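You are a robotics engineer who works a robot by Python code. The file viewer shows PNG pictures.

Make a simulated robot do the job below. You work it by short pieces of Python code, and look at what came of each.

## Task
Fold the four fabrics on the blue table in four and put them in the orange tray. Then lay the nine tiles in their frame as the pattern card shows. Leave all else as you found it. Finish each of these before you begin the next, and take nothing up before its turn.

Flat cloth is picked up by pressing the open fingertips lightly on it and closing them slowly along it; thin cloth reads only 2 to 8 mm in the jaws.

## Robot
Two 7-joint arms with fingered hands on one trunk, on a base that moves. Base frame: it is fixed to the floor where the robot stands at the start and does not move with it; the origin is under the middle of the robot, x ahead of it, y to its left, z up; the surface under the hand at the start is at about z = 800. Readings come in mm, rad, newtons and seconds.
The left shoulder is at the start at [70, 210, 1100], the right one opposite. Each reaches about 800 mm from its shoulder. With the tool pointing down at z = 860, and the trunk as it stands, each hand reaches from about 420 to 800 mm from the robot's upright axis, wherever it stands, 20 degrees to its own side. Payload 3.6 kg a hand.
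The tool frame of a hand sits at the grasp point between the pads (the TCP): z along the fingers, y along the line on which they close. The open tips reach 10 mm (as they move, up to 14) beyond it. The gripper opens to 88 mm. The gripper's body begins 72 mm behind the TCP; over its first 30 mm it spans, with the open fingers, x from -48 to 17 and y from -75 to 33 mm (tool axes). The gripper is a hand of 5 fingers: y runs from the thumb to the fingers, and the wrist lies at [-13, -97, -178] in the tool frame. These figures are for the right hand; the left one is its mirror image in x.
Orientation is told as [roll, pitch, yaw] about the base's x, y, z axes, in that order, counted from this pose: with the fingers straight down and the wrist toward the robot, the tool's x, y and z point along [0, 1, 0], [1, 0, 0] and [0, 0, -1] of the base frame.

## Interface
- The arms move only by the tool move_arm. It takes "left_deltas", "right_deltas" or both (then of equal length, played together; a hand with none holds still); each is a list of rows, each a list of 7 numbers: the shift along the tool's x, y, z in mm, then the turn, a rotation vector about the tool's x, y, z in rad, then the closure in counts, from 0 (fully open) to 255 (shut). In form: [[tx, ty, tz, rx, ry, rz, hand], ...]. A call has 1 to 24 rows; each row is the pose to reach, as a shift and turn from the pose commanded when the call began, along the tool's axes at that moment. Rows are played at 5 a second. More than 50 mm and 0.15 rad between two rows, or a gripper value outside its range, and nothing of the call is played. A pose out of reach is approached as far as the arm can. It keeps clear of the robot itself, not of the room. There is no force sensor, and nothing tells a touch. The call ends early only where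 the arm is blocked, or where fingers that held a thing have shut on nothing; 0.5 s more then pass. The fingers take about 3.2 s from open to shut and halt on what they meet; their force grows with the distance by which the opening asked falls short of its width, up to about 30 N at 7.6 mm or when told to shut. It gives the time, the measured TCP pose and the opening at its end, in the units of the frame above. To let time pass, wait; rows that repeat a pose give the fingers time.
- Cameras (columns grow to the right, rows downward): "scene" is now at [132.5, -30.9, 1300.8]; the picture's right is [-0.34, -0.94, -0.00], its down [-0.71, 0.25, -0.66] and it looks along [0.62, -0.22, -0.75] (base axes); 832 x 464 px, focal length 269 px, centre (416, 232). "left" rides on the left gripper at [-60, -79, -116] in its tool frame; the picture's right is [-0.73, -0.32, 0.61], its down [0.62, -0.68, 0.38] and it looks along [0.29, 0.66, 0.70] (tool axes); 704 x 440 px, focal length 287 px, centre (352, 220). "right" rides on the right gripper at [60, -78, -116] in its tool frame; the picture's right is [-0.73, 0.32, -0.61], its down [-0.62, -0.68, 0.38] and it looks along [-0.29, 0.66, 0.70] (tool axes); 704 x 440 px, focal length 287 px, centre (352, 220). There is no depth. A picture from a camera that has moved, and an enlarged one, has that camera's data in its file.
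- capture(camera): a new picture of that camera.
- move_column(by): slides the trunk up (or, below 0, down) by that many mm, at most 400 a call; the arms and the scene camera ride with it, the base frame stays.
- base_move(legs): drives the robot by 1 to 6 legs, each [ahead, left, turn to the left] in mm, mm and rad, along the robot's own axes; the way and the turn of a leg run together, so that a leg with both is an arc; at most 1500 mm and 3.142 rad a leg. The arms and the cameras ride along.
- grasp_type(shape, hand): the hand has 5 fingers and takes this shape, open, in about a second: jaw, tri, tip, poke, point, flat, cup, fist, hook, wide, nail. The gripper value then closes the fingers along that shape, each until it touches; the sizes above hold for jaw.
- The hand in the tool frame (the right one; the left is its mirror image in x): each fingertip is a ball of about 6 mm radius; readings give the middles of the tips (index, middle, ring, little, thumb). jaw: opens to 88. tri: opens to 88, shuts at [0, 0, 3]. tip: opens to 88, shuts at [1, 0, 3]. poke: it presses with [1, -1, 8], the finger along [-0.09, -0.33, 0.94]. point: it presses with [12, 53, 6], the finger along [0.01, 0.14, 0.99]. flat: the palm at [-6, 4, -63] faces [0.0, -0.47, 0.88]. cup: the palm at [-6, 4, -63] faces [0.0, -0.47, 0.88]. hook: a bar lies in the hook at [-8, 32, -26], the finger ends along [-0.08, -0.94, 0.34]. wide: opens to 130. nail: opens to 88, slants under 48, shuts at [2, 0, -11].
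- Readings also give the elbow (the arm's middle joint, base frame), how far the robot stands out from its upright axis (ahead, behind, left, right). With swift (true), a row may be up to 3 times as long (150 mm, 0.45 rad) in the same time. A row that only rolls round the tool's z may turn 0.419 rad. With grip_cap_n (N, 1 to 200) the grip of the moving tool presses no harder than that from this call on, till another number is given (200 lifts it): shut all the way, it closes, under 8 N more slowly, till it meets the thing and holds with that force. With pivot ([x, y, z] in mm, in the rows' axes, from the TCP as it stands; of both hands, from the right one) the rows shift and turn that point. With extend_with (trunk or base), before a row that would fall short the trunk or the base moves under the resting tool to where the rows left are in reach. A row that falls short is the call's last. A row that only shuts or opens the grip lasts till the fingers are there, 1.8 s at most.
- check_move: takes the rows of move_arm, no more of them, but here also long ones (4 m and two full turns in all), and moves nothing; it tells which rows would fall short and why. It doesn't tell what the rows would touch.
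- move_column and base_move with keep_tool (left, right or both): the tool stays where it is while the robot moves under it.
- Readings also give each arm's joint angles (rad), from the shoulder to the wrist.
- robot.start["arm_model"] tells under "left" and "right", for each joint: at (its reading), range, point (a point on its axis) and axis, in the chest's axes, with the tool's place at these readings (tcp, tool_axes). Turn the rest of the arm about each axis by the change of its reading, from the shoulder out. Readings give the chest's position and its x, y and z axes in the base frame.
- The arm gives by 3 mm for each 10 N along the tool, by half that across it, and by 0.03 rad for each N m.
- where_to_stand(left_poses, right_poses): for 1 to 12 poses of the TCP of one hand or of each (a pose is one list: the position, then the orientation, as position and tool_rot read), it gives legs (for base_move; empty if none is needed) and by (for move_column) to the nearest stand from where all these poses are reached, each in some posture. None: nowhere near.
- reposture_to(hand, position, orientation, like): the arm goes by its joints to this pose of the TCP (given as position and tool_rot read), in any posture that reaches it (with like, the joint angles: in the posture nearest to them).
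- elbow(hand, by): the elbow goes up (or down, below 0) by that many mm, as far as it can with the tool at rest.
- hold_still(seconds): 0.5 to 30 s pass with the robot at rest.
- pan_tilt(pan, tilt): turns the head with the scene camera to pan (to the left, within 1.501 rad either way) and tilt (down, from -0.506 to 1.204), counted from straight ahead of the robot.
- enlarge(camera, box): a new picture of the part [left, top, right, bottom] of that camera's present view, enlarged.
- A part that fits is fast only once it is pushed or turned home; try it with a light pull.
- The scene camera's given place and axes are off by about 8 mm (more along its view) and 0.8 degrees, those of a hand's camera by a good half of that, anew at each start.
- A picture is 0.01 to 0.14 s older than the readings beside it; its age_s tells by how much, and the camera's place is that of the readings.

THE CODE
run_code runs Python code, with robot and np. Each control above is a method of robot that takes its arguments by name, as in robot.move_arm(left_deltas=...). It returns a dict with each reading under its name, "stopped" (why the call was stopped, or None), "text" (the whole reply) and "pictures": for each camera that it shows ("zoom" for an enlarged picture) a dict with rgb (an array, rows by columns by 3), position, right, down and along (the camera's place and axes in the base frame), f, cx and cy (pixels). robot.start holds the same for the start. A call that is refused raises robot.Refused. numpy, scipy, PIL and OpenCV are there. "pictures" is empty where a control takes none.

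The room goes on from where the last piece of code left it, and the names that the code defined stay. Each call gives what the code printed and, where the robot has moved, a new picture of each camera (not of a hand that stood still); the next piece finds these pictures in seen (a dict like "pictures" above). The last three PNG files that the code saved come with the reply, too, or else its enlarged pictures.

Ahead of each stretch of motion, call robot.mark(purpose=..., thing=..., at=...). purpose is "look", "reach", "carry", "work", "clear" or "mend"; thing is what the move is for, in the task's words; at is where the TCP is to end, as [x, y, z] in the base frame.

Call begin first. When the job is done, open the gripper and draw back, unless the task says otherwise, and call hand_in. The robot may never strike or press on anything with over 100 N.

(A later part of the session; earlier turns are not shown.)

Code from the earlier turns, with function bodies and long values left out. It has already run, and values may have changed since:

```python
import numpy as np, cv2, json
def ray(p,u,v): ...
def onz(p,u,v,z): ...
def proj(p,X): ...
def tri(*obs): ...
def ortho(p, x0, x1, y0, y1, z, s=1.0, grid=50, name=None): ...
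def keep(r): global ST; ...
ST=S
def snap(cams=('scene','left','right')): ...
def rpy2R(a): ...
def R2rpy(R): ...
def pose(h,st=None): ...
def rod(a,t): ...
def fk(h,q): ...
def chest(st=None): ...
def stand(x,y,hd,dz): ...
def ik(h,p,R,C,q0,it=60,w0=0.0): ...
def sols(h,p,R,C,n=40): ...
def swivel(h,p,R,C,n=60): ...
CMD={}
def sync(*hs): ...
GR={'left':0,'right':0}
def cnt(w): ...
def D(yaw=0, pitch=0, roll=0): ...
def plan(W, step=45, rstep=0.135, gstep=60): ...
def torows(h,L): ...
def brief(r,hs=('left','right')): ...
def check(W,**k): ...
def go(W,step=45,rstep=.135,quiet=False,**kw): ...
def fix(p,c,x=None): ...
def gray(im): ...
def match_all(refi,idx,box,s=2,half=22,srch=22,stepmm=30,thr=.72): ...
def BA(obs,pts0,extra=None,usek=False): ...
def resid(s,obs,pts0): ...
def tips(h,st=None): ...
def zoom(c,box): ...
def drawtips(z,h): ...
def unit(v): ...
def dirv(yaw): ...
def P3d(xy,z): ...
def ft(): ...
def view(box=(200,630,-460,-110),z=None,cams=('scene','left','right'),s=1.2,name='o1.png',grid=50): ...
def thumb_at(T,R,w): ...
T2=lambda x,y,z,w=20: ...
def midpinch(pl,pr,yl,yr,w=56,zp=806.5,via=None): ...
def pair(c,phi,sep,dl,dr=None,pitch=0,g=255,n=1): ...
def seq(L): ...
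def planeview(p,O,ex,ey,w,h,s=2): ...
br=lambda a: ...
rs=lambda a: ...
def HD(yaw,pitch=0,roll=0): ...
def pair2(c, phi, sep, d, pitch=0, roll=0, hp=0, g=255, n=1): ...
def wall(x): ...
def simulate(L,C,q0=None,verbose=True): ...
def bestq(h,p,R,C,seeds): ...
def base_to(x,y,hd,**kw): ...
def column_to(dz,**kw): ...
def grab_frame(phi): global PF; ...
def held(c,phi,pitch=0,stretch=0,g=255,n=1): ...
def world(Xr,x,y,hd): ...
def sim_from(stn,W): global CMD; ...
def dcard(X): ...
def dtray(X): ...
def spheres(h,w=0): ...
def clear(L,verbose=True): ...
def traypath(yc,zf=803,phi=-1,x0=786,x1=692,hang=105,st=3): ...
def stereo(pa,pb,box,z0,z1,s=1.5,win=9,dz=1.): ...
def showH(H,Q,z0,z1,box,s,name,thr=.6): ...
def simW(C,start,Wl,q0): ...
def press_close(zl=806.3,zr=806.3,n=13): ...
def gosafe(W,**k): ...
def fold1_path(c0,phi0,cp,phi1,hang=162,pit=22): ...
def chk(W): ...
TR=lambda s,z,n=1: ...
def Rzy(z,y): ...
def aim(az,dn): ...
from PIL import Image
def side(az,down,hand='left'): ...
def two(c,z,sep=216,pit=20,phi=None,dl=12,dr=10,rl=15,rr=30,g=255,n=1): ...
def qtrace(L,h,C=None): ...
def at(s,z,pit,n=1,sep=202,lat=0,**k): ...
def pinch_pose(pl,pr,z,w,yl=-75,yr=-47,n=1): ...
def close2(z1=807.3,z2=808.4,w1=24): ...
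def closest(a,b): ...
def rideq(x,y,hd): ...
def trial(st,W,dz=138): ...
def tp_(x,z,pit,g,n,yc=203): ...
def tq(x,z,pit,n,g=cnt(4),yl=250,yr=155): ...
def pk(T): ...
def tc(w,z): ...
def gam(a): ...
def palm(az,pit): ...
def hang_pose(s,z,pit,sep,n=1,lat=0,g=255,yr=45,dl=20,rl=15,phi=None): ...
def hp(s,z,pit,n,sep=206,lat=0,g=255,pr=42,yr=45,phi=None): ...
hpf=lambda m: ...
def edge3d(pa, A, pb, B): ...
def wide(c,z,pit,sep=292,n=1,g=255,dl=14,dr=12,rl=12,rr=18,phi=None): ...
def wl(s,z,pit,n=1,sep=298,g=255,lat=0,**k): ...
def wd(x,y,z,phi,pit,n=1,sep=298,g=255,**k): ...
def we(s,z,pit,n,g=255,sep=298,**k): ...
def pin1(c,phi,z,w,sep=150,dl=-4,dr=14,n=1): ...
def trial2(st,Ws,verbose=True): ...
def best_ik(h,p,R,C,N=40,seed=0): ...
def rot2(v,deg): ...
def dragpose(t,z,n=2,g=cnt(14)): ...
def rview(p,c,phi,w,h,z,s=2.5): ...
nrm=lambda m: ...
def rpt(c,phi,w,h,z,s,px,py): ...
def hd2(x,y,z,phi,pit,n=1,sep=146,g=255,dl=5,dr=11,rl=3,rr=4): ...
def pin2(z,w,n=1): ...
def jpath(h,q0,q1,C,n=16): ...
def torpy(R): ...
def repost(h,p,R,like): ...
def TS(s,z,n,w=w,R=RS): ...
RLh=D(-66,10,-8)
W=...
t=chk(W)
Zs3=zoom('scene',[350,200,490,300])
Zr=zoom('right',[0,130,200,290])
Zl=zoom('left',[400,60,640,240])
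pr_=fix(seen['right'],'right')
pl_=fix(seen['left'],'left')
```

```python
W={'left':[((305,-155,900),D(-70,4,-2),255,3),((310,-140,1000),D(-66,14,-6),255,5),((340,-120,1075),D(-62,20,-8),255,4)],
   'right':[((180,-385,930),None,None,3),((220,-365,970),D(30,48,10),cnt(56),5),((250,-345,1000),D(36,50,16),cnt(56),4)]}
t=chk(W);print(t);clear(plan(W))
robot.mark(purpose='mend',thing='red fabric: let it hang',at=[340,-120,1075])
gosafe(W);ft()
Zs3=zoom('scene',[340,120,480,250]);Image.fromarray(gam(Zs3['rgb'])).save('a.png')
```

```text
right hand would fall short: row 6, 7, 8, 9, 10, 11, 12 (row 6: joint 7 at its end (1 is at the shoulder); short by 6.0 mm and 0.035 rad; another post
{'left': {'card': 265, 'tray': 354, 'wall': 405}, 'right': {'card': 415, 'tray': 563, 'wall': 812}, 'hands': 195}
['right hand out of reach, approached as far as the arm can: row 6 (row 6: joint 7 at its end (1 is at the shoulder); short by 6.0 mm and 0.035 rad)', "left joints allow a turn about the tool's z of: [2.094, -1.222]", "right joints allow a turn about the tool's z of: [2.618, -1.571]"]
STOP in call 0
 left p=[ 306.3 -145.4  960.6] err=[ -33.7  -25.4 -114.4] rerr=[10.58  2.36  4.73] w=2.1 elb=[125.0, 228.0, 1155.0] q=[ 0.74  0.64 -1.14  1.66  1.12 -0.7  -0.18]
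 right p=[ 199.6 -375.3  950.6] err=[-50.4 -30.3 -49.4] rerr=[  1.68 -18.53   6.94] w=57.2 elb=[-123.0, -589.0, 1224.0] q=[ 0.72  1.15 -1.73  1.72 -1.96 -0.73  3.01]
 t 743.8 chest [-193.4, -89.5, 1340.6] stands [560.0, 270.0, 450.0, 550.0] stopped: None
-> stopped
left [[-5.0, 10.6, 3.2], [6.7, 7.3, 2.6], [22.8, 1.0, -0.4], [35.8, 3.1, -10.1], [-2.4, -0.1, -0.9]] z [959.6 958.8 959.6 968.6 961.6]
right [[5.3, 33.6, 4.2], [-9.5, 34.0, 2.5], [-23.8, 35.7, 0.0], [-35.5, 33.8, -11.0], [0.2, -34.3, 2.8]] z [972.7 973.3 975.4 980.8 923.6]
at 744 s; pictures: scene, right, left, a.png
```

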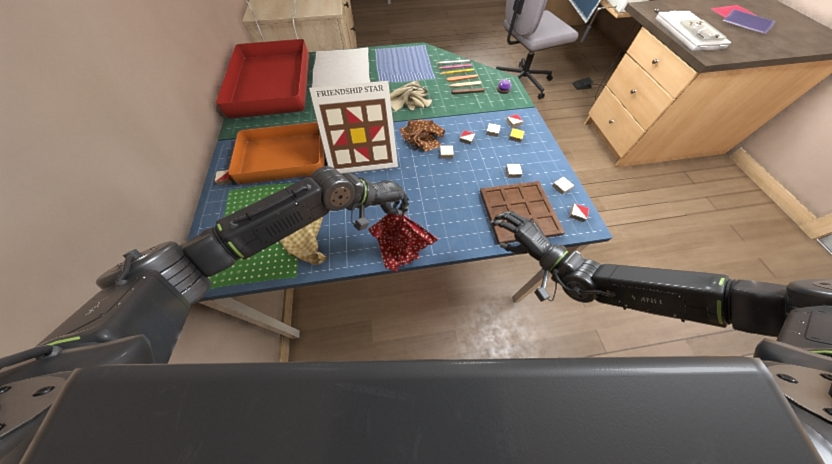

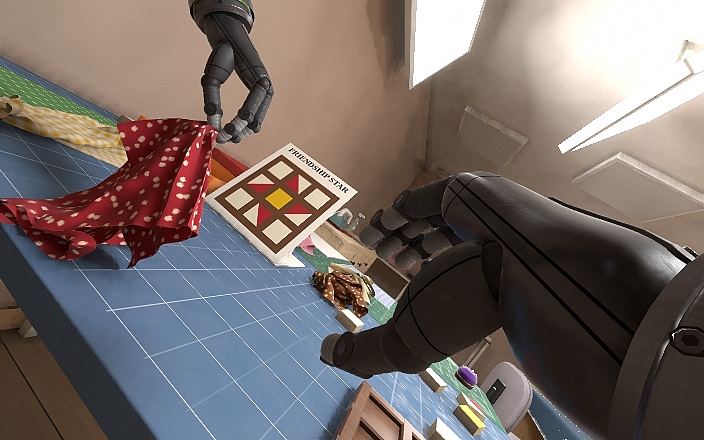

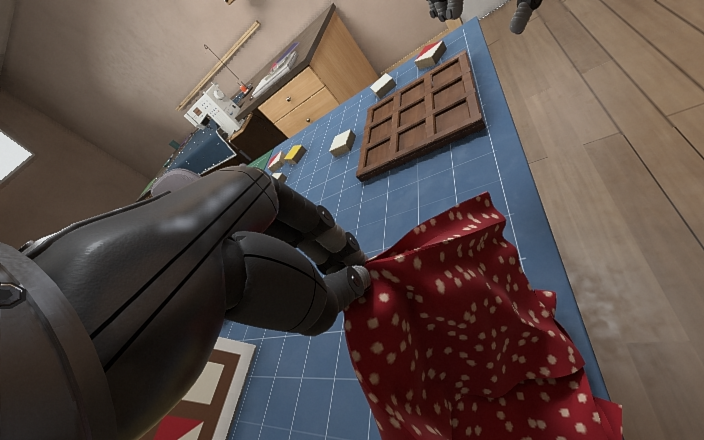

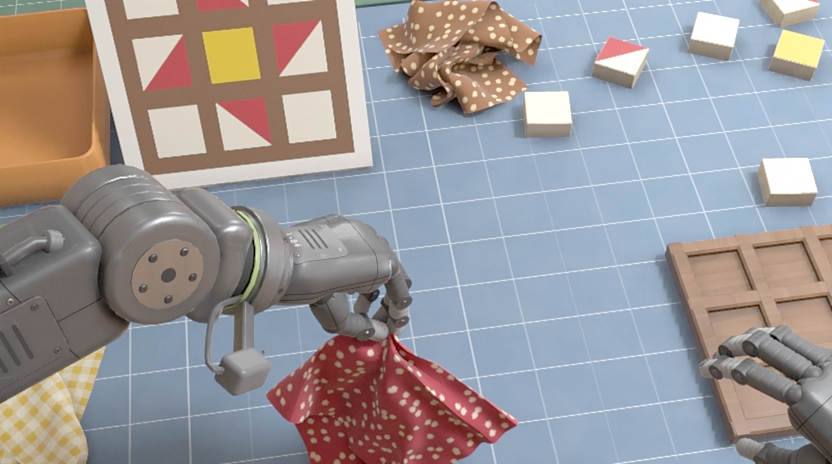

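```python
go({'left':[((320,-135,1020),D(-64,16,-6),255,3),((350,-110,1090),D(-58,22,-8),255,4)]},quiet=True)
C=chest();q0=np.array(ST['right_joint angles']);p=(330,-340,985);R=side(85,14,'right')
q1,e,pts=ik('right',p,R,C,[0.2,0.7,-0.8,1.4,0.1,0.5,1.9]);J=jpath('right',q0,q1,C);print(e,q1.round(2));print(np.array([j[0] for j in J])[::2].round().T)
c=clear({'left':[(CMD['left'][0],CMD['left'][1],GR['left'])]*len(J),'right':J})
if c['hands']>40 and min(j[0][2] for j in J)>900:
    robot.mark(purpose='reach',thing='red fabric: right end of its fold',at=list(p))
    repost('right',p,R,q1)
Zs3=zoom('scene',[330,110,470,240]);Image.fromarray(gam(Zs3['rgb'])).save('a.png')
```

```text
["left joints allow a turn about the tool's z of: [2.443, -3.316]"]
0.008515116247201679 [ 0.76  0.74 -1.28  1.09 -0.06  0.68  2.41]
[[ 199.  231.  250.  261.  269.  281.  297.  319.]
 [-374. -404. -423. -425. -413. -390. -364. -344.]
 [ 952.  918.  890.  872.  867.  879.  909.  956.]]
{'left': {'card': 340, 'tray': 379, 'wall': 394}, 'right': {'card': 328, 'tray': 505, 'wall': 817}, 'hands': 229}
at 747 s; pictures: scene, left, a.png
```

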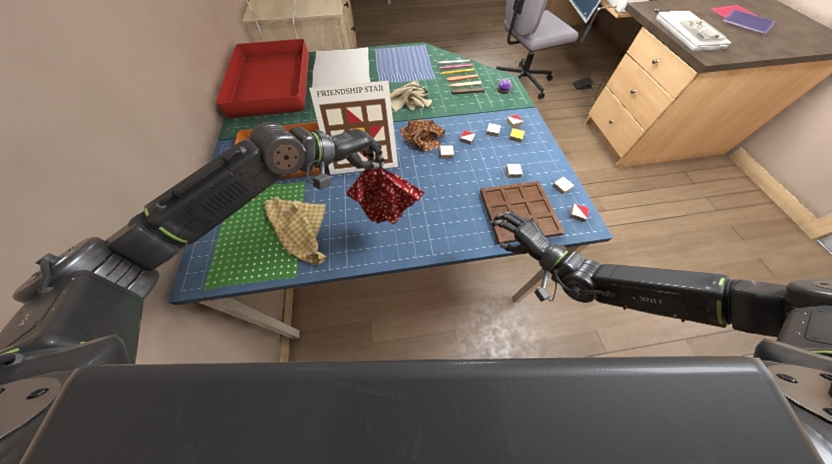

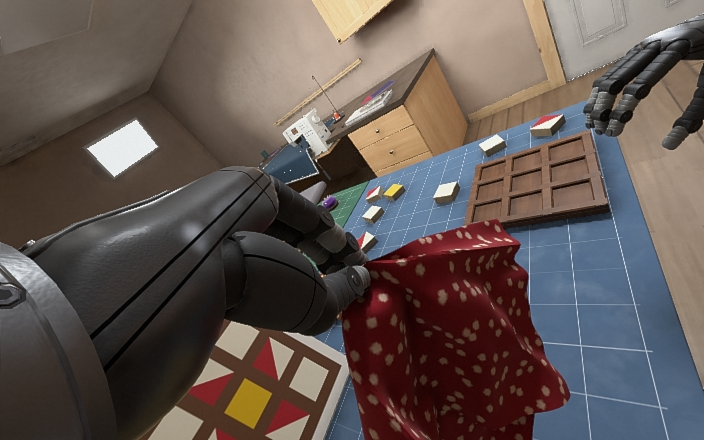

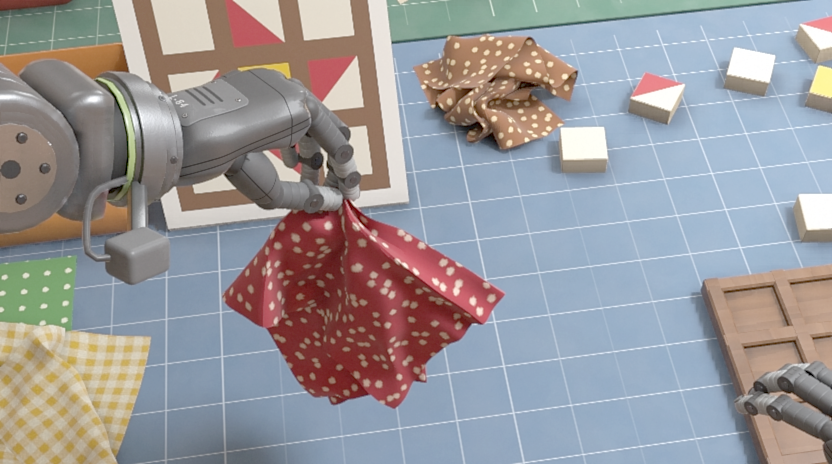

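```python
def lowest(h,J,w=56):
    s=spheres(h,w);return min(((s[:,:3]@R.T+p)[:,2]-s[:,3]).min() for p,R,g in J)
for p,R,g0 in[((330,-330,1040),side(75,14,'right'),[0.0,0.6,-0.6,1.6,0.1,0.4,1.7]),((320,-340,1060),side(80,20,'right'),[0.0,0.7,-0.6,1.6,0.1,0.4,1.7]),((340,-320,1050),side(70,20,'right'),[-0.1,0.5,-0.3,1.8,0.1,0.3,1.4])]:
    q1,e,pts=ik('right',p,R,C,g0);J=jpath('right',q0,q1,C);print(p,round(e),q1.round(2),round(lowest('right',J)),np.array([j[0] for j in J])[::3].round().T.tolist())
```

```text
(330, -330, 1040) 0 [ 0.74  0.91 -1.25  1.5   0.16  0.3   2.29] 891 [[199.0, 242.0, 264.0, 280.0, 301.0, 330.0], [-374.0, -406.0, -410.0, -387.0, -352.0, -330.0], [952.0, 929.0, 916.0, 924.0, 966.0, 1040.0]]
(320, -340, 1060) 0 [ 0.97  1.   -1.48  1.55  0.07  0.31  2.42] 901 [[199.0, 240.0, 262.0, 278.0, 296.0, 320.0], [-374.0, -408.0, -418.0, -401.0, -369.0, -340.0], [952.0, 934.0, 927.0, 940.0, 984.0, 1060.0]]
(340, -320, 1050) 0 [ 0.8   0.93 -1.29  1.63  0.56  0.05  1.88] 905 [[199.0, 248.0, 272.0, 289.0, 310.0, 340.0], [-374.0, -408.0, -413.0, -388.0, -349.0, -320.0], [952.0, 940.0, 931.0, 940.0, 980.0, 1050.0]]
at 747 s; pictures: none, as the robot has not moved
```

```python
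p=(400,-330,1040);R=side(88,16,'right');q1,e,pts=ik('right',p,R,C,[0.7,0.8,-1.2,1.3,0.1,0.4,2.2]);J=jpath('right',q0,q1,C);print(round(e),q1.round(2),round(lowest('right',J)))
if e<1 and lowest('right',J)>865:
    robot.mark(purpose='reach',thing='red fabric: right end of its fold',at=list(p))
    repost('right',p,R,q1)
    Zr=zoom('right',[0,60,380,400]);Image.fromarray(gam(Zr['rgb'])).save('a.png')
```

```text
0 [ 1.06  0.6  -1.53  0.86 -0.    0.76  2.53] 855
at 747 s; pictures: none, as the robot has not moved
```

```python
p=(340,-320,1050);R=side(72,20,'right');q1,e,pts=ik('right',p,R,C,[-0.1,0.5,-0.3,1.8,0.1,0.3,1.4]);J=jpath('right',q0,q1,C);print(round(e),q1.round(2),round(lowest('right',J)))
robot.mark(purpose='reach',thing='red fabric: right end of its fold',at=list(p))
repost('right',p,R,q1)
Zr=zoom('right',[0,60,380,400]);Image.fromarray(gam(Zr['rgb'])).save('a.png')
```

```text
0 [ 0.88  0.93 -1.39  1.6   0.54  0.11  1.94] 901
right [ 341. -320. 1050.] [0.887, 0.935, -1.398, 1.613, 0.646, 0.099, 1.833] None
at 750 s; pictures: scene, right, a.png
```

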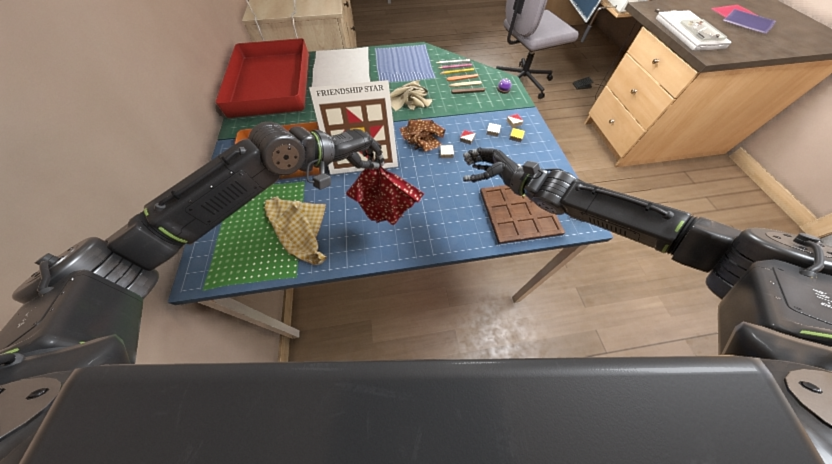

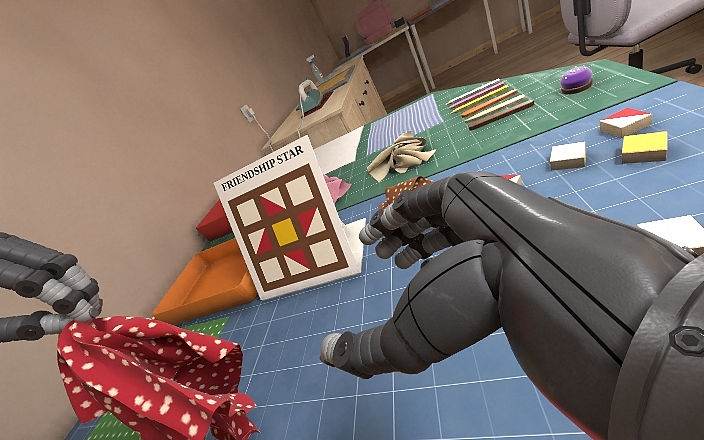

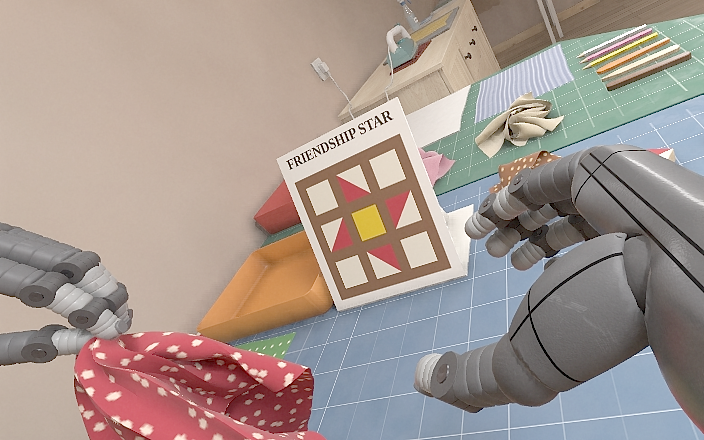

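```python
Zr=zoom('right',[40,290,280,440]);Image.fromarray(gam(Zr['rgb'])).save('a.png')
Zs3=zoom('scene',[340,155,430,230]);Image.fromarray(gam(Zs3['rgb'])).save('b.png')
print(Zr['position'])
```

```text
[ 237.56 -375.65 1155.82]
at 750 s; pictures: a.png, b.png
```

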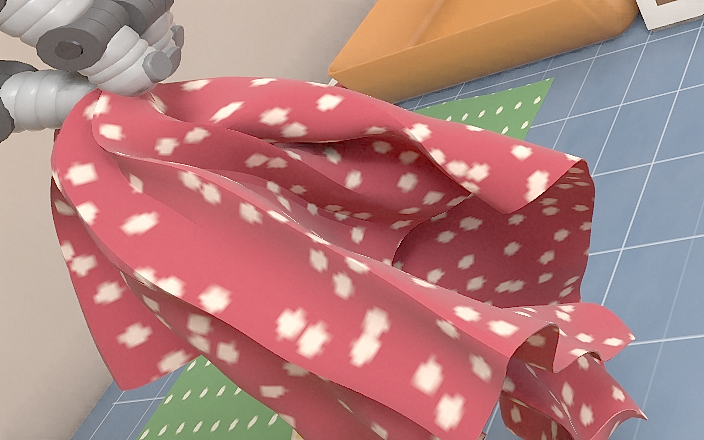

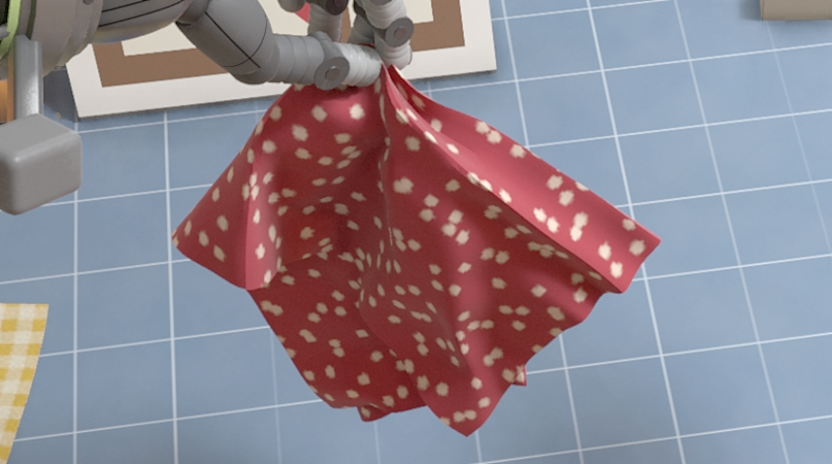

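```python
Zr0=Zr;pl=pose('left')[0]
for nm,uv in dict(a=(507,213),b=(585,160),near=(515,350),left=(122,390)).items():
    o,d=ray(Zr0,*uv);tt=(pl-o)@d;dm=np.linalg.norm(o+d*tt-pl);print(nm,'closest',round(dm))
    for L_ in(115,130,145):
        if L_>dm:
            k=np.sqrt(L_**2-dm**2);print('   ',L_,(o+d*(tt-k)).round(),(o+d*(tt+k)).round())
print(tri((Zr0,515,350),(Zs3,660,240)),tri((Zr0,122,390),(Zs3,173,240)))
```

```text
a closest 98
    115 [ 324. -209. 1040.] [ 371. -119.  977.]
    130 [ 314. -228. 1053.] [ 381. -100.  964.]
    145 [ 306. -245. 1064.] [390. -84. 952.]
b closest 113
    115 [ 351. -198. 1016.] [ 371. -167.  992.]
    130 [ 332. -228. 1040.] [ 390. -137.  969.]
    145 [ 320. -246. 1055.] [ 402. -118.  954.]
near closest 118
    130 [ 302. -212. 1027.] [ 334. -130.  962.]
    145 [ 293. -234. 1044.] [ 343. -108.  945.]
left closest 67
    115 [ 279. -199. 1083.] [ 319.  -30. 1012.]
    130 [ 275. -215. 1089.] [ 323.  -14. 1006.]
    145 [ 272. -231. 1096.] [327.   2. 999.]
(array([ 302.99, -208.35, 1023.36]), [0.8, 0.8]) (array([ 327.79,  -29.05, 1020.09]), [11.6, 11.6])
at 750 s; pictures: none, as the robot has not moved
```

```python
Zl=zoom('left',[460,290,640,440]);Image.fromarray(gam(Zl['rgb'])).save('a.png')
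pl_=fix(robot.capture(camera='left')['pictures']['left'],'left')
print(tri((pl_,570,399),(Zs3,468,436)),tri((pl_,500,221),(Zs3,660,240)))
```

```text
(array([ 289.51, -125.85,  929.26]), [0.9, 0.9]) (array([ 302.99, -208.66, 1022.65]), [0.4, 0.4])
at 750 s; pictures: a.png
```

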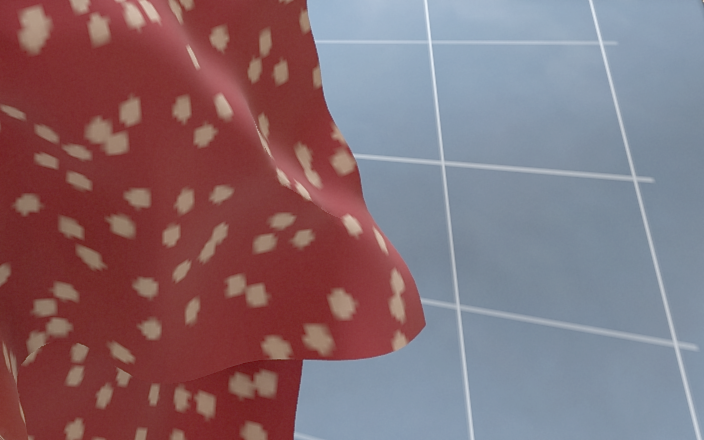

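```python
Rg=side(68,8,'right')
W={'right':[((290,-290,985),side(70,14,'right'),cnt(46),4),((262,-212,950),Rg,cnt(44),4)]}
t=chk(W);print(t);simulate(plan(W),chest())
if 'every row' in t:
    robot.mark(purpose='reach',thing='red fabric: a corner',at=[293,-124,945])
    go(W)
    Zr=zoom('right',[120,120,440,400]);Image.fromarray(gam(Zr['rgb'])).save('a.png')
    Zs3=zoom('scene',[350,170,450,245]);Image.fromarray(gam(Zs3['rgb'])).save('b.png')
```

```text
every row is in reach
right err 0.0 margin 0.90 wall 772 q [ 0.18  0.59 -0.89  1.56  0.61  0.22  1.42] elbow end [-130. -468. 1080.]
["right joints allow a turn about the tool's z of: [2.793, -1.222]"]
 right p=[ 261.1 -211.3  949.8] err=[-0.9  0.7 -0.2] rerr=[-0.12 -0.3   0.02] w=43.9 elb=[-138.0, -464.0, 1076.0] q=[ 0.15  0.57 -0.85  1.57  0.49  0.2   1.5 ]
 t 752.4 chest [-193.3, -88.1, 1340.5] stands [590.0, 270.0, 500.0, 440.0] stopped: None
at 752 s; pictures: scene, right, a.png, b.png
```

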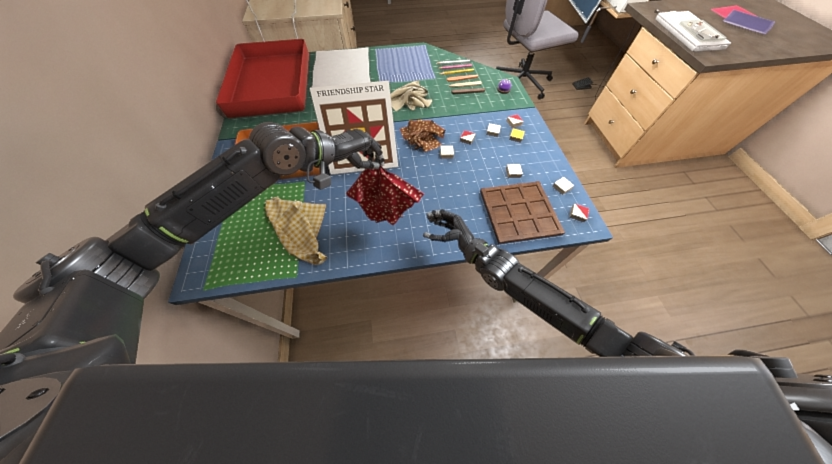

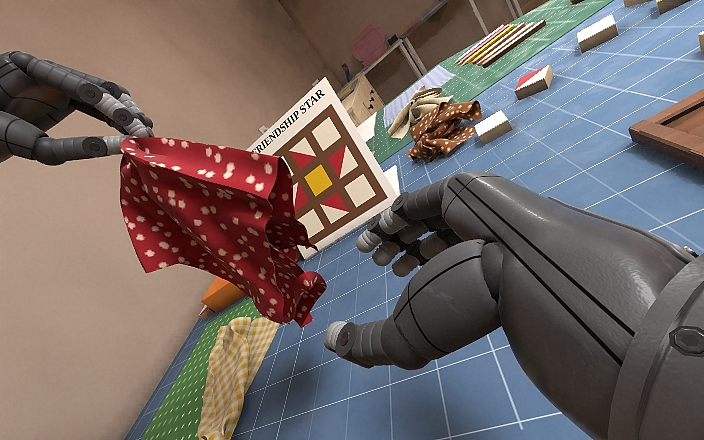

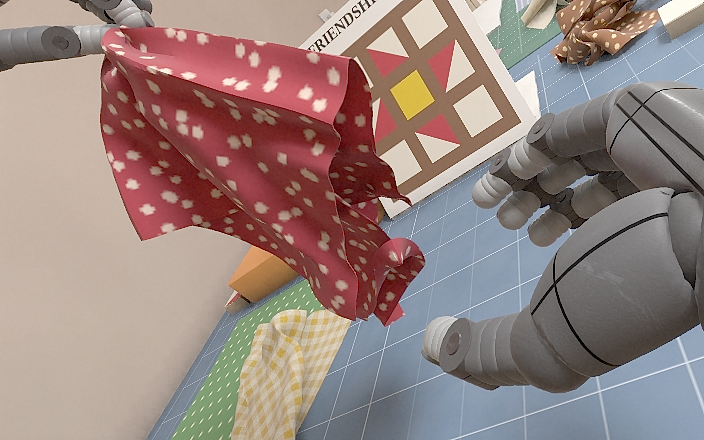

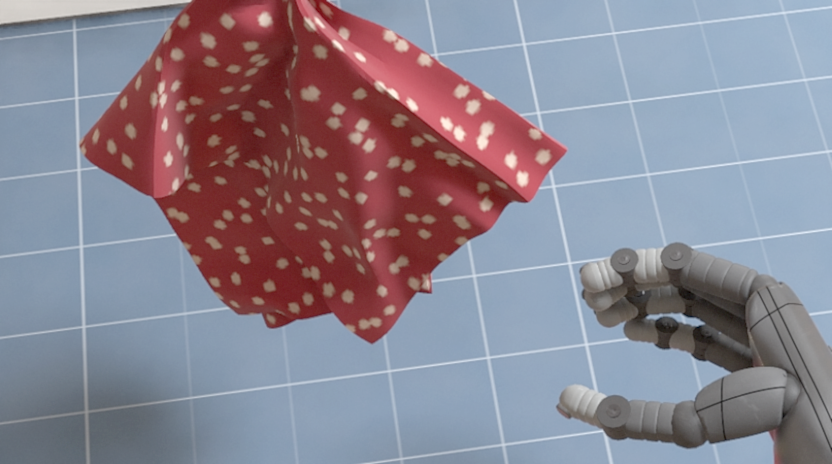

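```python
Zr=zoom('right',[240,220,350,340]);Image.fromarray(gam(Zr['rgb'])).save('a.png')
print(proj(Zr,[289.5,-125.85,929.3]).round())
for q in[(373,343),(412,296),(431,292),(470,240),(330,313),(270,327)]:
    o,d=ray(Zs3,*q);print(q,[proj(Zr,o+d*(z-o[2])/d[2]).round().tolist() for z in(960,930,900,870)])
```

```text
[333. 381.]
(373, 343) [[177.0, 383.0], [323.0, 385.0], [436.0, 387.0], [526.0, 389.0]]
(412, 296) [[278.0, 260.0], [409.0, 272.0], [512.0, 281.0], [595.0, 288.0]]
(431, 292) [[307.0, 240.0], [438.0, 254.0], [540.0, 264.0], [622.0, 272.0]]
(470, 240) [[406.0, 115.0], [523.0, 137.0], [615.0, 154.0], [689.0, 168.0]]
(330, 313) [[159.0, 339.0], [293.0, 344.0], [398.0, 349.0], [483.0, 352.0]]
(270, 327) [[79.0, 394.0], [214.0, 396.0], [321.0, 397.0], [408.0, 398.0]]
at 752 s; pictures: a.png
```

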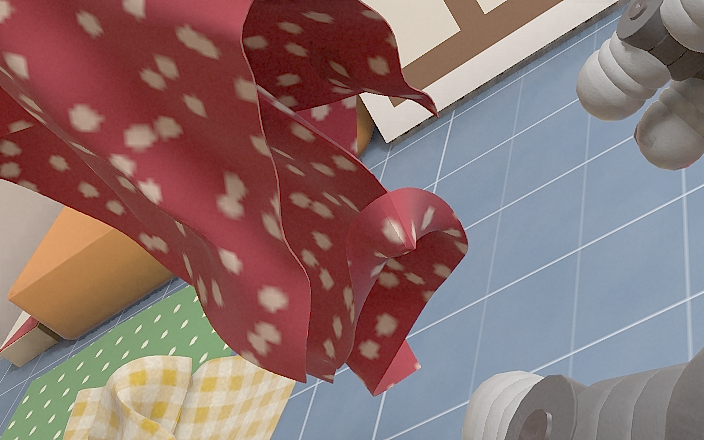

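```python
print(tri((Zr,305,383),(Zs3,373,343)),tri((Zr,413,250),(Zs3,431,292)))
E=edge3d(Zs3,[(392,322),(412,296),(440,262)],Zr,[(305,383),(309,330),(305,275),(285,240),(278,180),(258,100)])
E=edge3d(Zs3,[(350,331),(330,313)],Zr,[(305,383),(250,362),(210,325),(185,280)])
```

```text
(array([ 286.58, -123.66,  934.22]), [0.2, 0.2]) (array([ 304.95, -151.71,  936.49]), [0.1, 0.1])
(392, 322) [ 290. -133.  943.] [0.0, 0.0] [309. 330.]
(412, 296) [ 292. -142.  956.] [0.0, 0.0] [297. 262.]
(440, 262) [ 294. -155.  974.] [0.1, 0.1] [275. 166.]
(350, 331) [ 292. -115.  938.] [0.0, 0.0] [271. 370.]
(330, 313) [ 297. -108.  946.] [0.0, 0.0] [228. 342.]
at 752 s; pictures: none, as the robot has not moved
```

```python
G=np.array([292.,-122,953]);Rg=side(74,14,'right')
W={'right':[(G+[-16,-58,26],Rg,cnt(28),4),(G+[-4,-16,14],None,cnt(26),3),(G,None,None,2)]}
t=chk(W);print(t)
go(W)
Zr=zoom('right',[260,200,460,380]);Image.fromarray(gam(Zr['rgb'])).save('a.png')
Zs3=zoom('scene',[350,170,450,245]);Image.fromarray(gam(Zs3['rgb'])).save('b.png')
```

```text
every row is in reach
["right joints allow a turn about the tool's z of: [2.793, -1.396]"]
 right p=[ 290.9 -121.5  952.9] err=[-1.1  0.5 -0.1] rerr=[ 0.07 -0.08 -0.02] w=27.2 elb=[-88.0, -418.9, 1065.0] q=[ 0.29  0.39 -0.94  1.5   0.44 -0.01  1.45]
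 t 755.1 chest [-192.8, -88.0, 1340.5] stands [590.0, 270.0, 500.0, 380.0] stopped: None
at 755 s; pictures: scene, right, a.png, b.png
```

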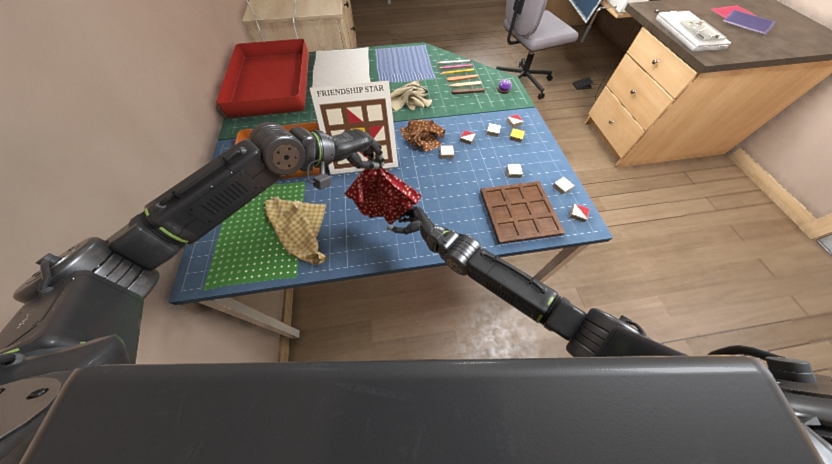

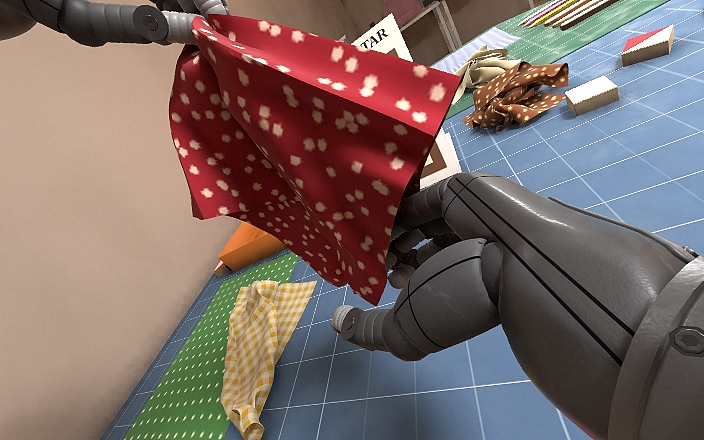

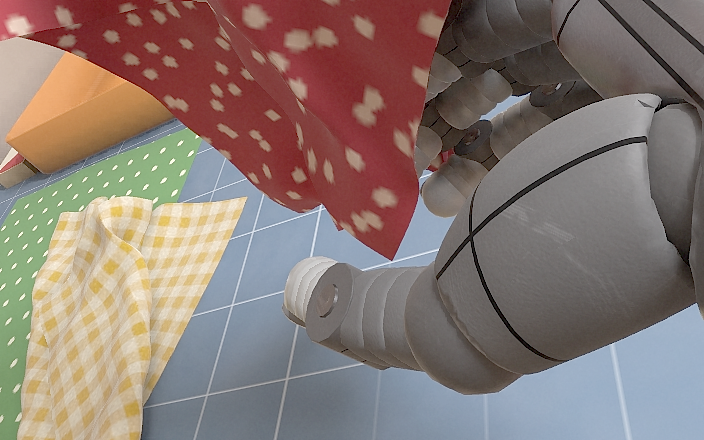

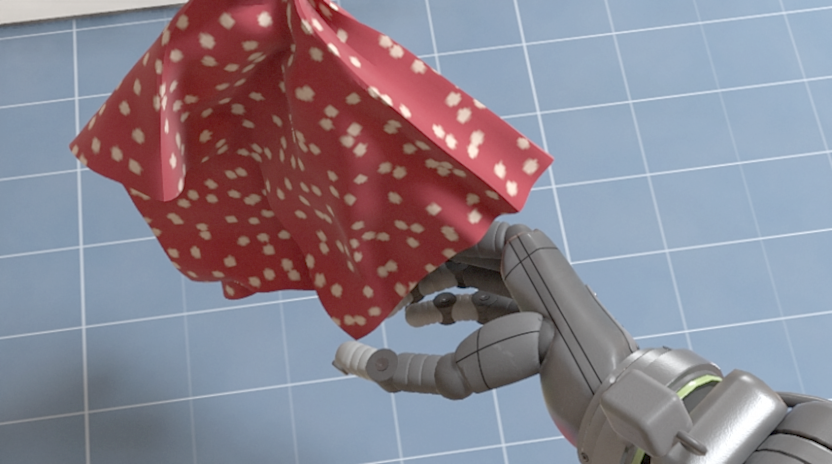

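```python
X,e=tri((Zr,392,260),(Zs3,358,338));print(X.round(1),e);pr,R_=pose('right');print('tip in tool frame',(R_.T@(X-pr)).round(1))
G2=G+np.clip(X-[286.6,-123.7,934.2],-9,9)*[0.5,.7,.5]
go({'right':[(G2,None,cnt(22),2),(None,None,255,1),(None,None,255,1)]});ft()
Zr=zoom('right',[260,200,460,380]);Image.fromarray(gam(Zr['rgb'])).save('a.png')
```

```text
[ 290.7 -117.8  933.7] [0.1, 0.1]
tip in tool frame [-17.8  -1.2   8. ]
["right joints allow a turn about the tool's z of: [2.793, -1.396]"]
 right p=[ 292.7 -118.3  952.9] err=[-1.36 -0.4   0.17] rerr=[ 0.07 -0.08 -0.02] w=0.0 elb=[-86.0, -416.0, 1064.0] q=[ 0.29  0.38 -0.94  1.49  0.44 -0.01  1.45]
 t 757.5 chest [-192.9, -88.0, 1340.5] stands [590.0, 270.0, 500.0, 380.0] stopped: None
left [[-5.0, 10.6, 3.2], [6.7, 7.3, 2.6], [22.8, 1.0, -0.4], [35.8, 3.1, -10.1], [-2.4, -0.1, -0.9]] z [1091.2 1089.  1087.1 1095.1 1090.6]
right [[5.3, 2.3, 3.6], [-8.6, 2.0, 4.0], [-22.9, -2.0, -0.3], [-36.1, -0.6, -10.4], [1.1, -2.5, 3.3]] z [957.2 943.6 930.8 920.4 953.2]
at 758 s; pictures: scene, right, a.png
```

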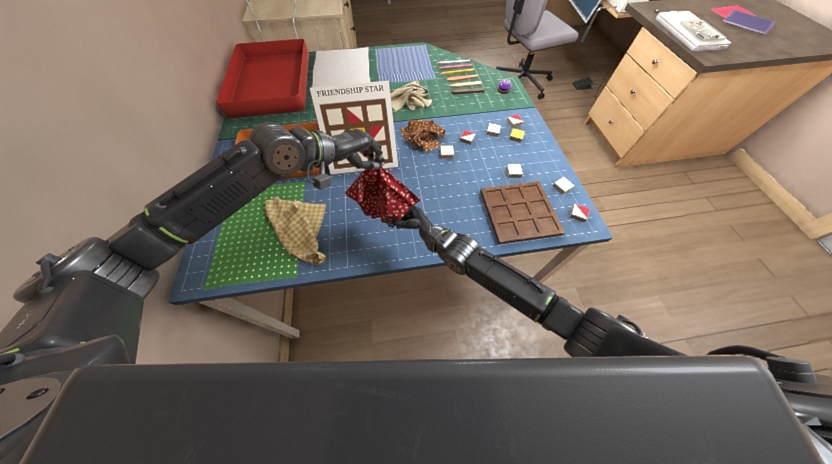

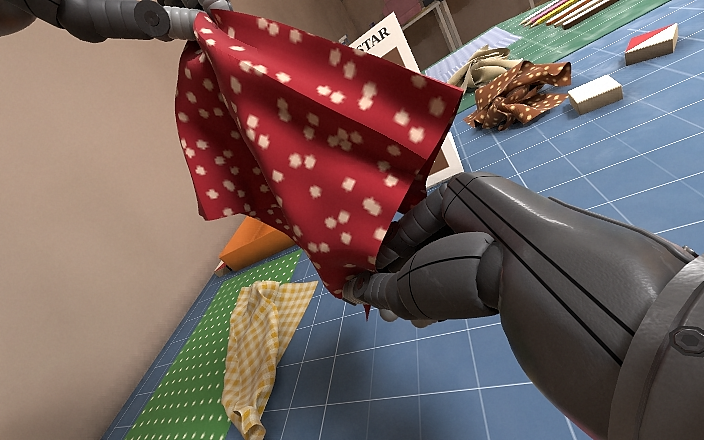

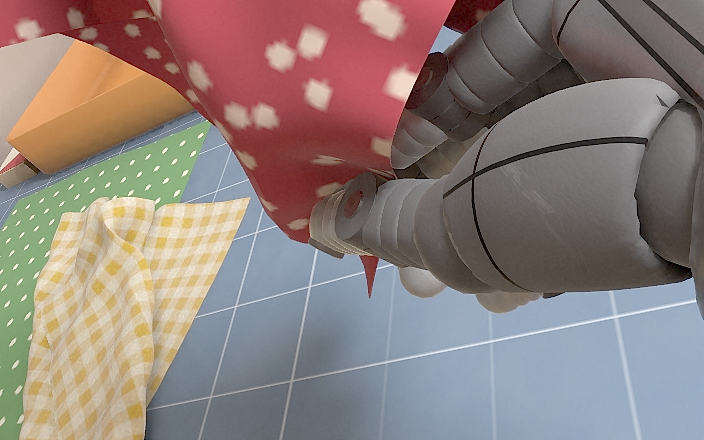

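```python
A={'right':[((315,-200,1020),D(50,66,0),255,6),((350,-215,1130),D(32,62,0),255,6)],
   'left':[((350,-70,1070),D(-58,26,-12),255,6),((350,-70,1040),D(-58,30,-20),255,6)]}
L=plan(A);print([round(np.linalg.norm(a[0]-b[0])) for a,b in zip(L['left'],L['right'])]);print(chk(A));clear(L);simulate(L,chest())
```

```text
[141, 136, 131, 127, 125, 125, 126, 128, 132, 137, 144, 138, 137, 140, 147, 157, 171]
every row is in reach
{'right': {'card': 321, 'tray': 390, 'wall': 604}, 'left': {'card': 313, 'tray': 329, 'wall': 326}, 'hands': 95}
right err 0.0 margin 0.68 wall 698 q [ 0.4   0.56 -0.73  1.83 -0.09 -0.01  0.78] elbow end [ -70. -474. 1101.]
left err 0.0 margin 0.68 wall 131 q [ 0.56  0.8  -0.76  1.6   1.94 -0.67 -0.8 ] elbow end [  89.  282. 1156.]
at 761 s; pictures: scene
```

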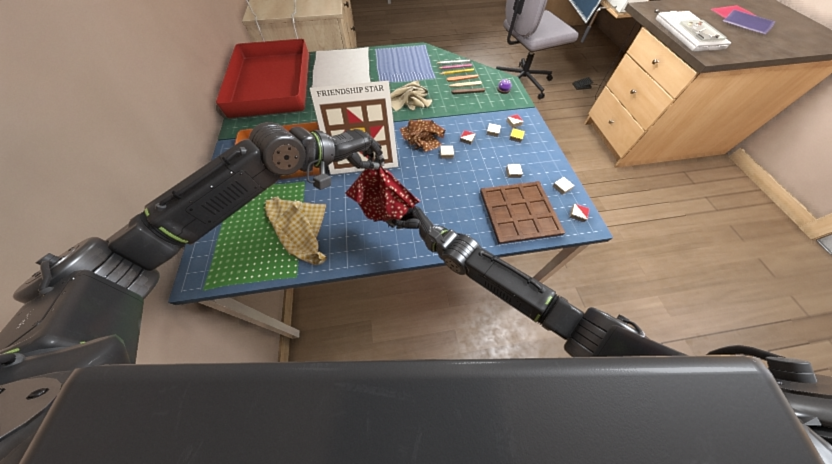

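```python
A['right'][1]=((350,-200,1120),D(32,62,0),255,6)
robot.mark(purpose='work',thing='red fabric: let it hang by a corner',at=[400,-200,1255])
go(A,quiet=True)
go({'left':[(None,None,cnt(50),1),(None,None,cnt(56),1)]},quiet=True)
B={'right':[((372,-205,1180),D(24,62,0),255,5),((400,-200,1258),D(16,64,4),255,5)],
   'left':[((335,10,1060),D(-58,40,-24),cnt(56),5),((350,10,1040),side(-72,16,'left'),cnt(56),5)]}
t=chk(B);print(t);simulate(plan(B),chest())
if 'every row' in t:
    go(B);ft()
    Zs3=zoom('scene',[350,70,490,240]);Image.fromarray(gam(Zs3['rgb'])).save('b.png')
```

```text
["left joints allow a turn about the tool's z of: [1.047, -0.175]", "right joints allow a turn about the tool's z of: [0.873, -4.712]"]
["left joints allow a turn about the tool's z of: [1.222, -0.175]"]
every row is in reach
right err 0.0 margin 0.59 wall 708 q [ 0.61  0.35 -0.66  1.92 -0.08 -0.49  0.72] elbow end [   2. -430. 1113.]
left err 0.0 margin 0.12 wall 104 q [ 0.01  0.91 -0.51  1.91  2.74  0.2  -0.52] elbow end [ -13.  331. 1141.]
["left joints allow a turn about the tool's z of: [1.92, -0.349]", "right joints allow a turn about the tool's z of: [0.698, -5.411]"]
 right p=[ 399.8 -199.2 1257.8] err=[-0.2  0.8 -0.2] rerr=[ 0.13  0.17 -0.21] w=0.0 elb=[2.0, -435.0, 1115.0] q=[ 0.63  0.36 -0.68  1.93 -0.09 -0.5   0.74]
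 left p=[ 350.2   11.2 1039. ] err=[ 0.2  1.2 -1. ] rerr=[-0.16 -0.03 -0.46] w=56.3 elb=[-8.0, 337.0, 1153.0] q=[ 0.05  0.96 -0.58  1.92  2.55  0.23 -0.28]
 t 771.8 chest [-192.8, -87.6, 1339.3] stands [630.0, 270.0, 530.0, 370.0] stopped: None
left [[-4.3, 32.9, 2.9], [8.5, 33.7, 3.2], [22.8, 33.3, 0.9], [36.5, 33.7, -10.1], [-0.1, -35.4, 3.0]] z [1042.1 1029.7 1016.6 1006.5 1038.5]
right [[6.2, 6.1, 5.4], [-10.2, 1.2, 3.7], [-22.9, -2.0, -0.3], [-36.1, -0.6, -10.4], [0.0, 0.5, 2.5]] z [1261.1 1257.  1255.5 1260.8 1257.2]
at 772 s; pictures: scene, right, left, b.png
```

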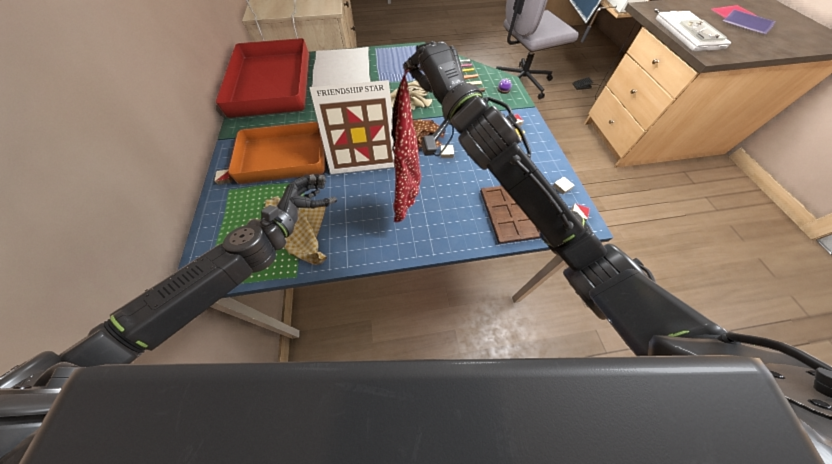

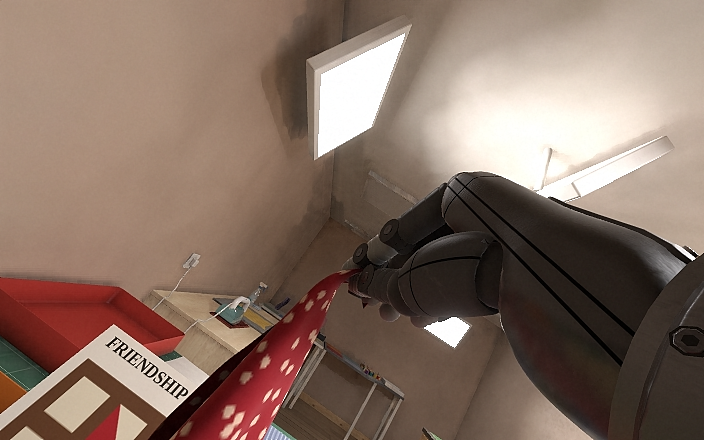

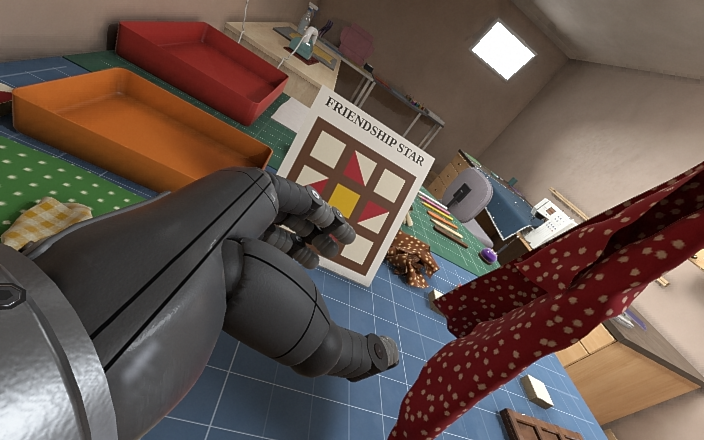

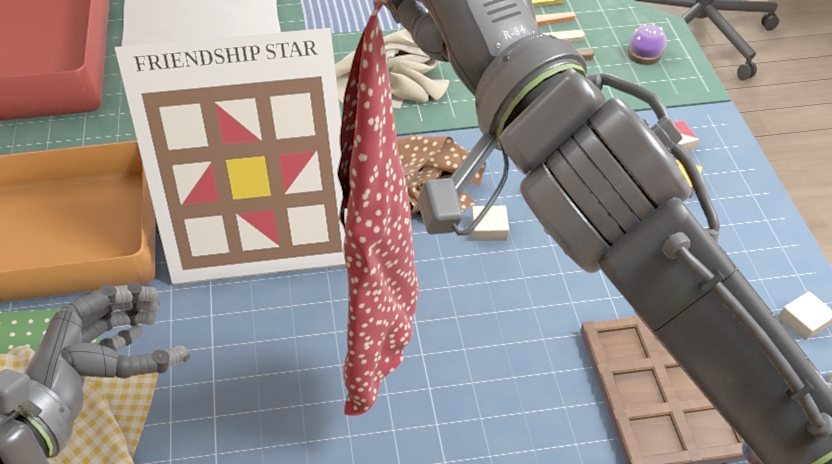

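```python
Zl=zoom('left',[400,140,704,400]);Image.fromarray(gam(Zl['rgb'])).save('a.png')
Zs3=zoom('scene',[375,85,440,230]);Image.fromarray(gam(Zs3['rgb'])).save('b.png')
```

```text
at 776 s; pictures: a.png, b.png
```

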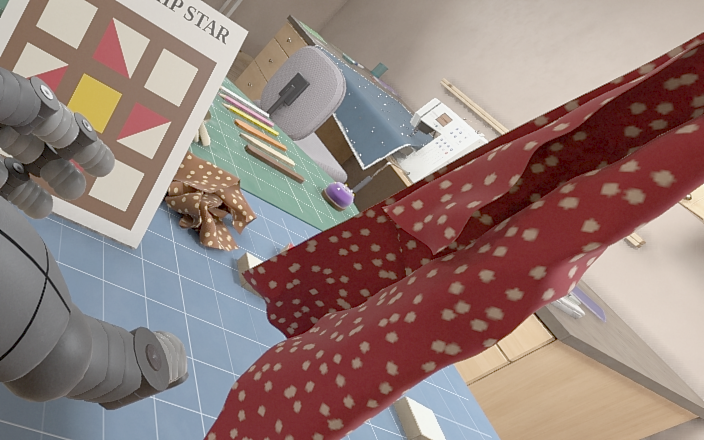

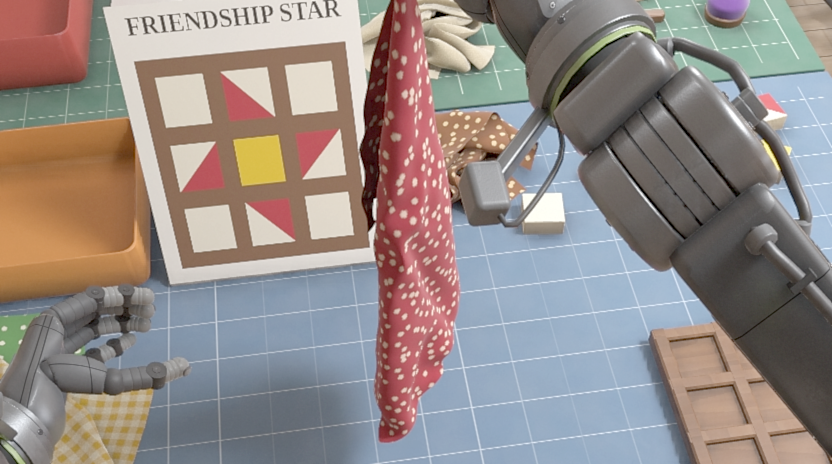

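```python
Zl=zoom('left',[520,200,680,320]);Image.fromarray(gam(Zl['rgb'])).save('a.png')
Zs3=zoom('scene',[380,115,425,175]);Image.fromarray(gam(gam(Zs3['rgb']))).save('b.png')
pr=pose('right')[0]
```

```text
at 780 s; pictures: a.png, b.png
```

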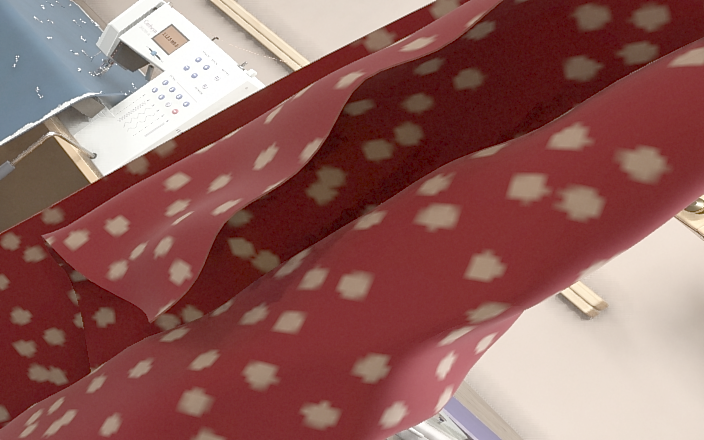

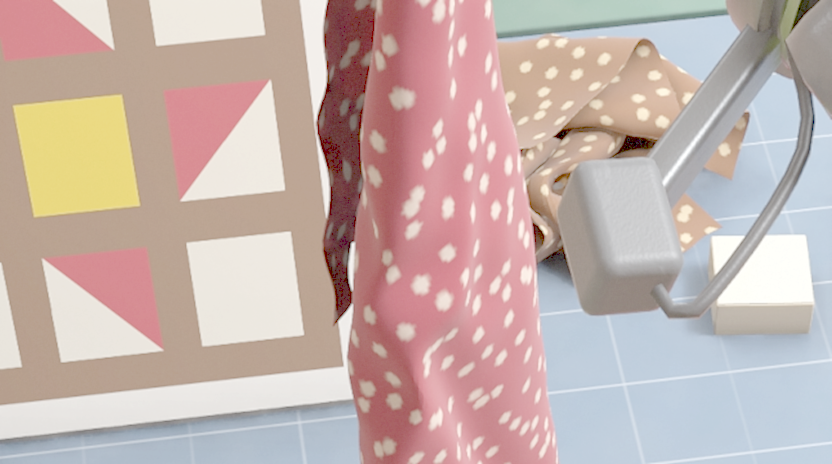

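```python
T0,e=tri((Zl,150,321),(Zs3,335,324));print(T0.round(1),e,np.linalg.norm(T0-pr))
E=edge3d(Zl,[(195,280),(228,222),(305,165),(355,90),(490,8)],Zs3,[(335,324),(332,290),(323,240),(328,200),(318,125),(325,50),(327,0)])
E=edge3d(Zs3,[(349,360),(352,310),(358,200),(364,100),(376,20)],Zl,[(0,428),(130,345),(260,280),(370,205),(450,160),(560,112),(700,40)])
for L_ in(235,245):
    o,d=ray(Zl,44,236);tt=(pr-o)@d;dm=np.linalg.norm(o+d*tt-pr);k=np.sqrt(max(L_**2-dm**2,0));print((o+d*(tt-k)).round(),(o+d*(tt+k)).round(),round(dm))
```

```text
[ 389.1 -147.7 1069.9] [1.2, 1.2] 195.10593464175437
(195, 280) [ 392. -148. 1083.] [0.1, 0.1] [330. 281.]
(228, 222) [ 398. -148. 1095.] [0.0, 0.0] [324. 234.]
(305, 165) [ 400. -151. 1112.] [0.1, 0.1] [326. 182.]
(355, 90) [ 407. -151. 1128.] [0.1, 0.1] [318. 120.]
(490, 8) [ 407. -155. 1153.] [0.0, 0.0] [325.  41.]
(349, 360) [ 391. -151. 1051.] [0.1, 0.1] [ 81. 376.]
(352, 310) [ 391. -154. 1071.] [0.1, 0.1] [166. 327.]
(358, 200) [ 391. -159. 1112.] [0.1, 0.1] [359. 213.]
(364, 100) [ 388. -162. 1149.] [0.1, 0.1] [579. 102.]
(376, 20) [ 390. -168. 1168.] [1.9, 1.9] [700.  40.]
[ 339.  -39. 1097.] [ 482. -225. 1039.] 202
[ 328.  -25. 1101.] [ 492. -239. 1035.] 202
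at 780 s; pictures: none, as the robot has not moved
```

```python
Zl=zoom('left',[520,200,680,320]);Image.fromarray(gam(Zl['rgb'])).save('a.png')
o,d=ray(Zl,305,208);F=np.array([400.,-151,1110]);Gc=o+d*((F-o)@d);print(Gc.round(1),np.degrees(np.arctan2(d[1],d[0])),d[2])
dh=unit(P3d(d,0));w=26
R1=side(-54,10,'left');R2=side(-46,10,'left')
TL=lambda T,R,n,w=w:(thumb_at(T,R,w),R,cnt(w),n)
W={'left':[TL(Gc-dh*70,R1,5,34),TL(Gc-dh*22,R1,3)]}
W2={'left':[TL(Gc+dh*8+[2,0,0],R1,3),TL(np.array([406.,-158,1089]),R2,3)]}
Wa={'left':W['left']+W2['left']};print(chk(Wa));simulate(plan(Wa),chest())
```

```text
[ 395.  -153.7 1106.2] -57.69635678186804 -0.09724148362358244
every row is in reach
left err 0.0 margin 0.24 wall 105 q [ 0.41  0.33 -0.81  1.74  2.43  0.94 -0.47] elbow end [  63.  159. 1074.]
at 783 s; pictures: scene, a.png
```

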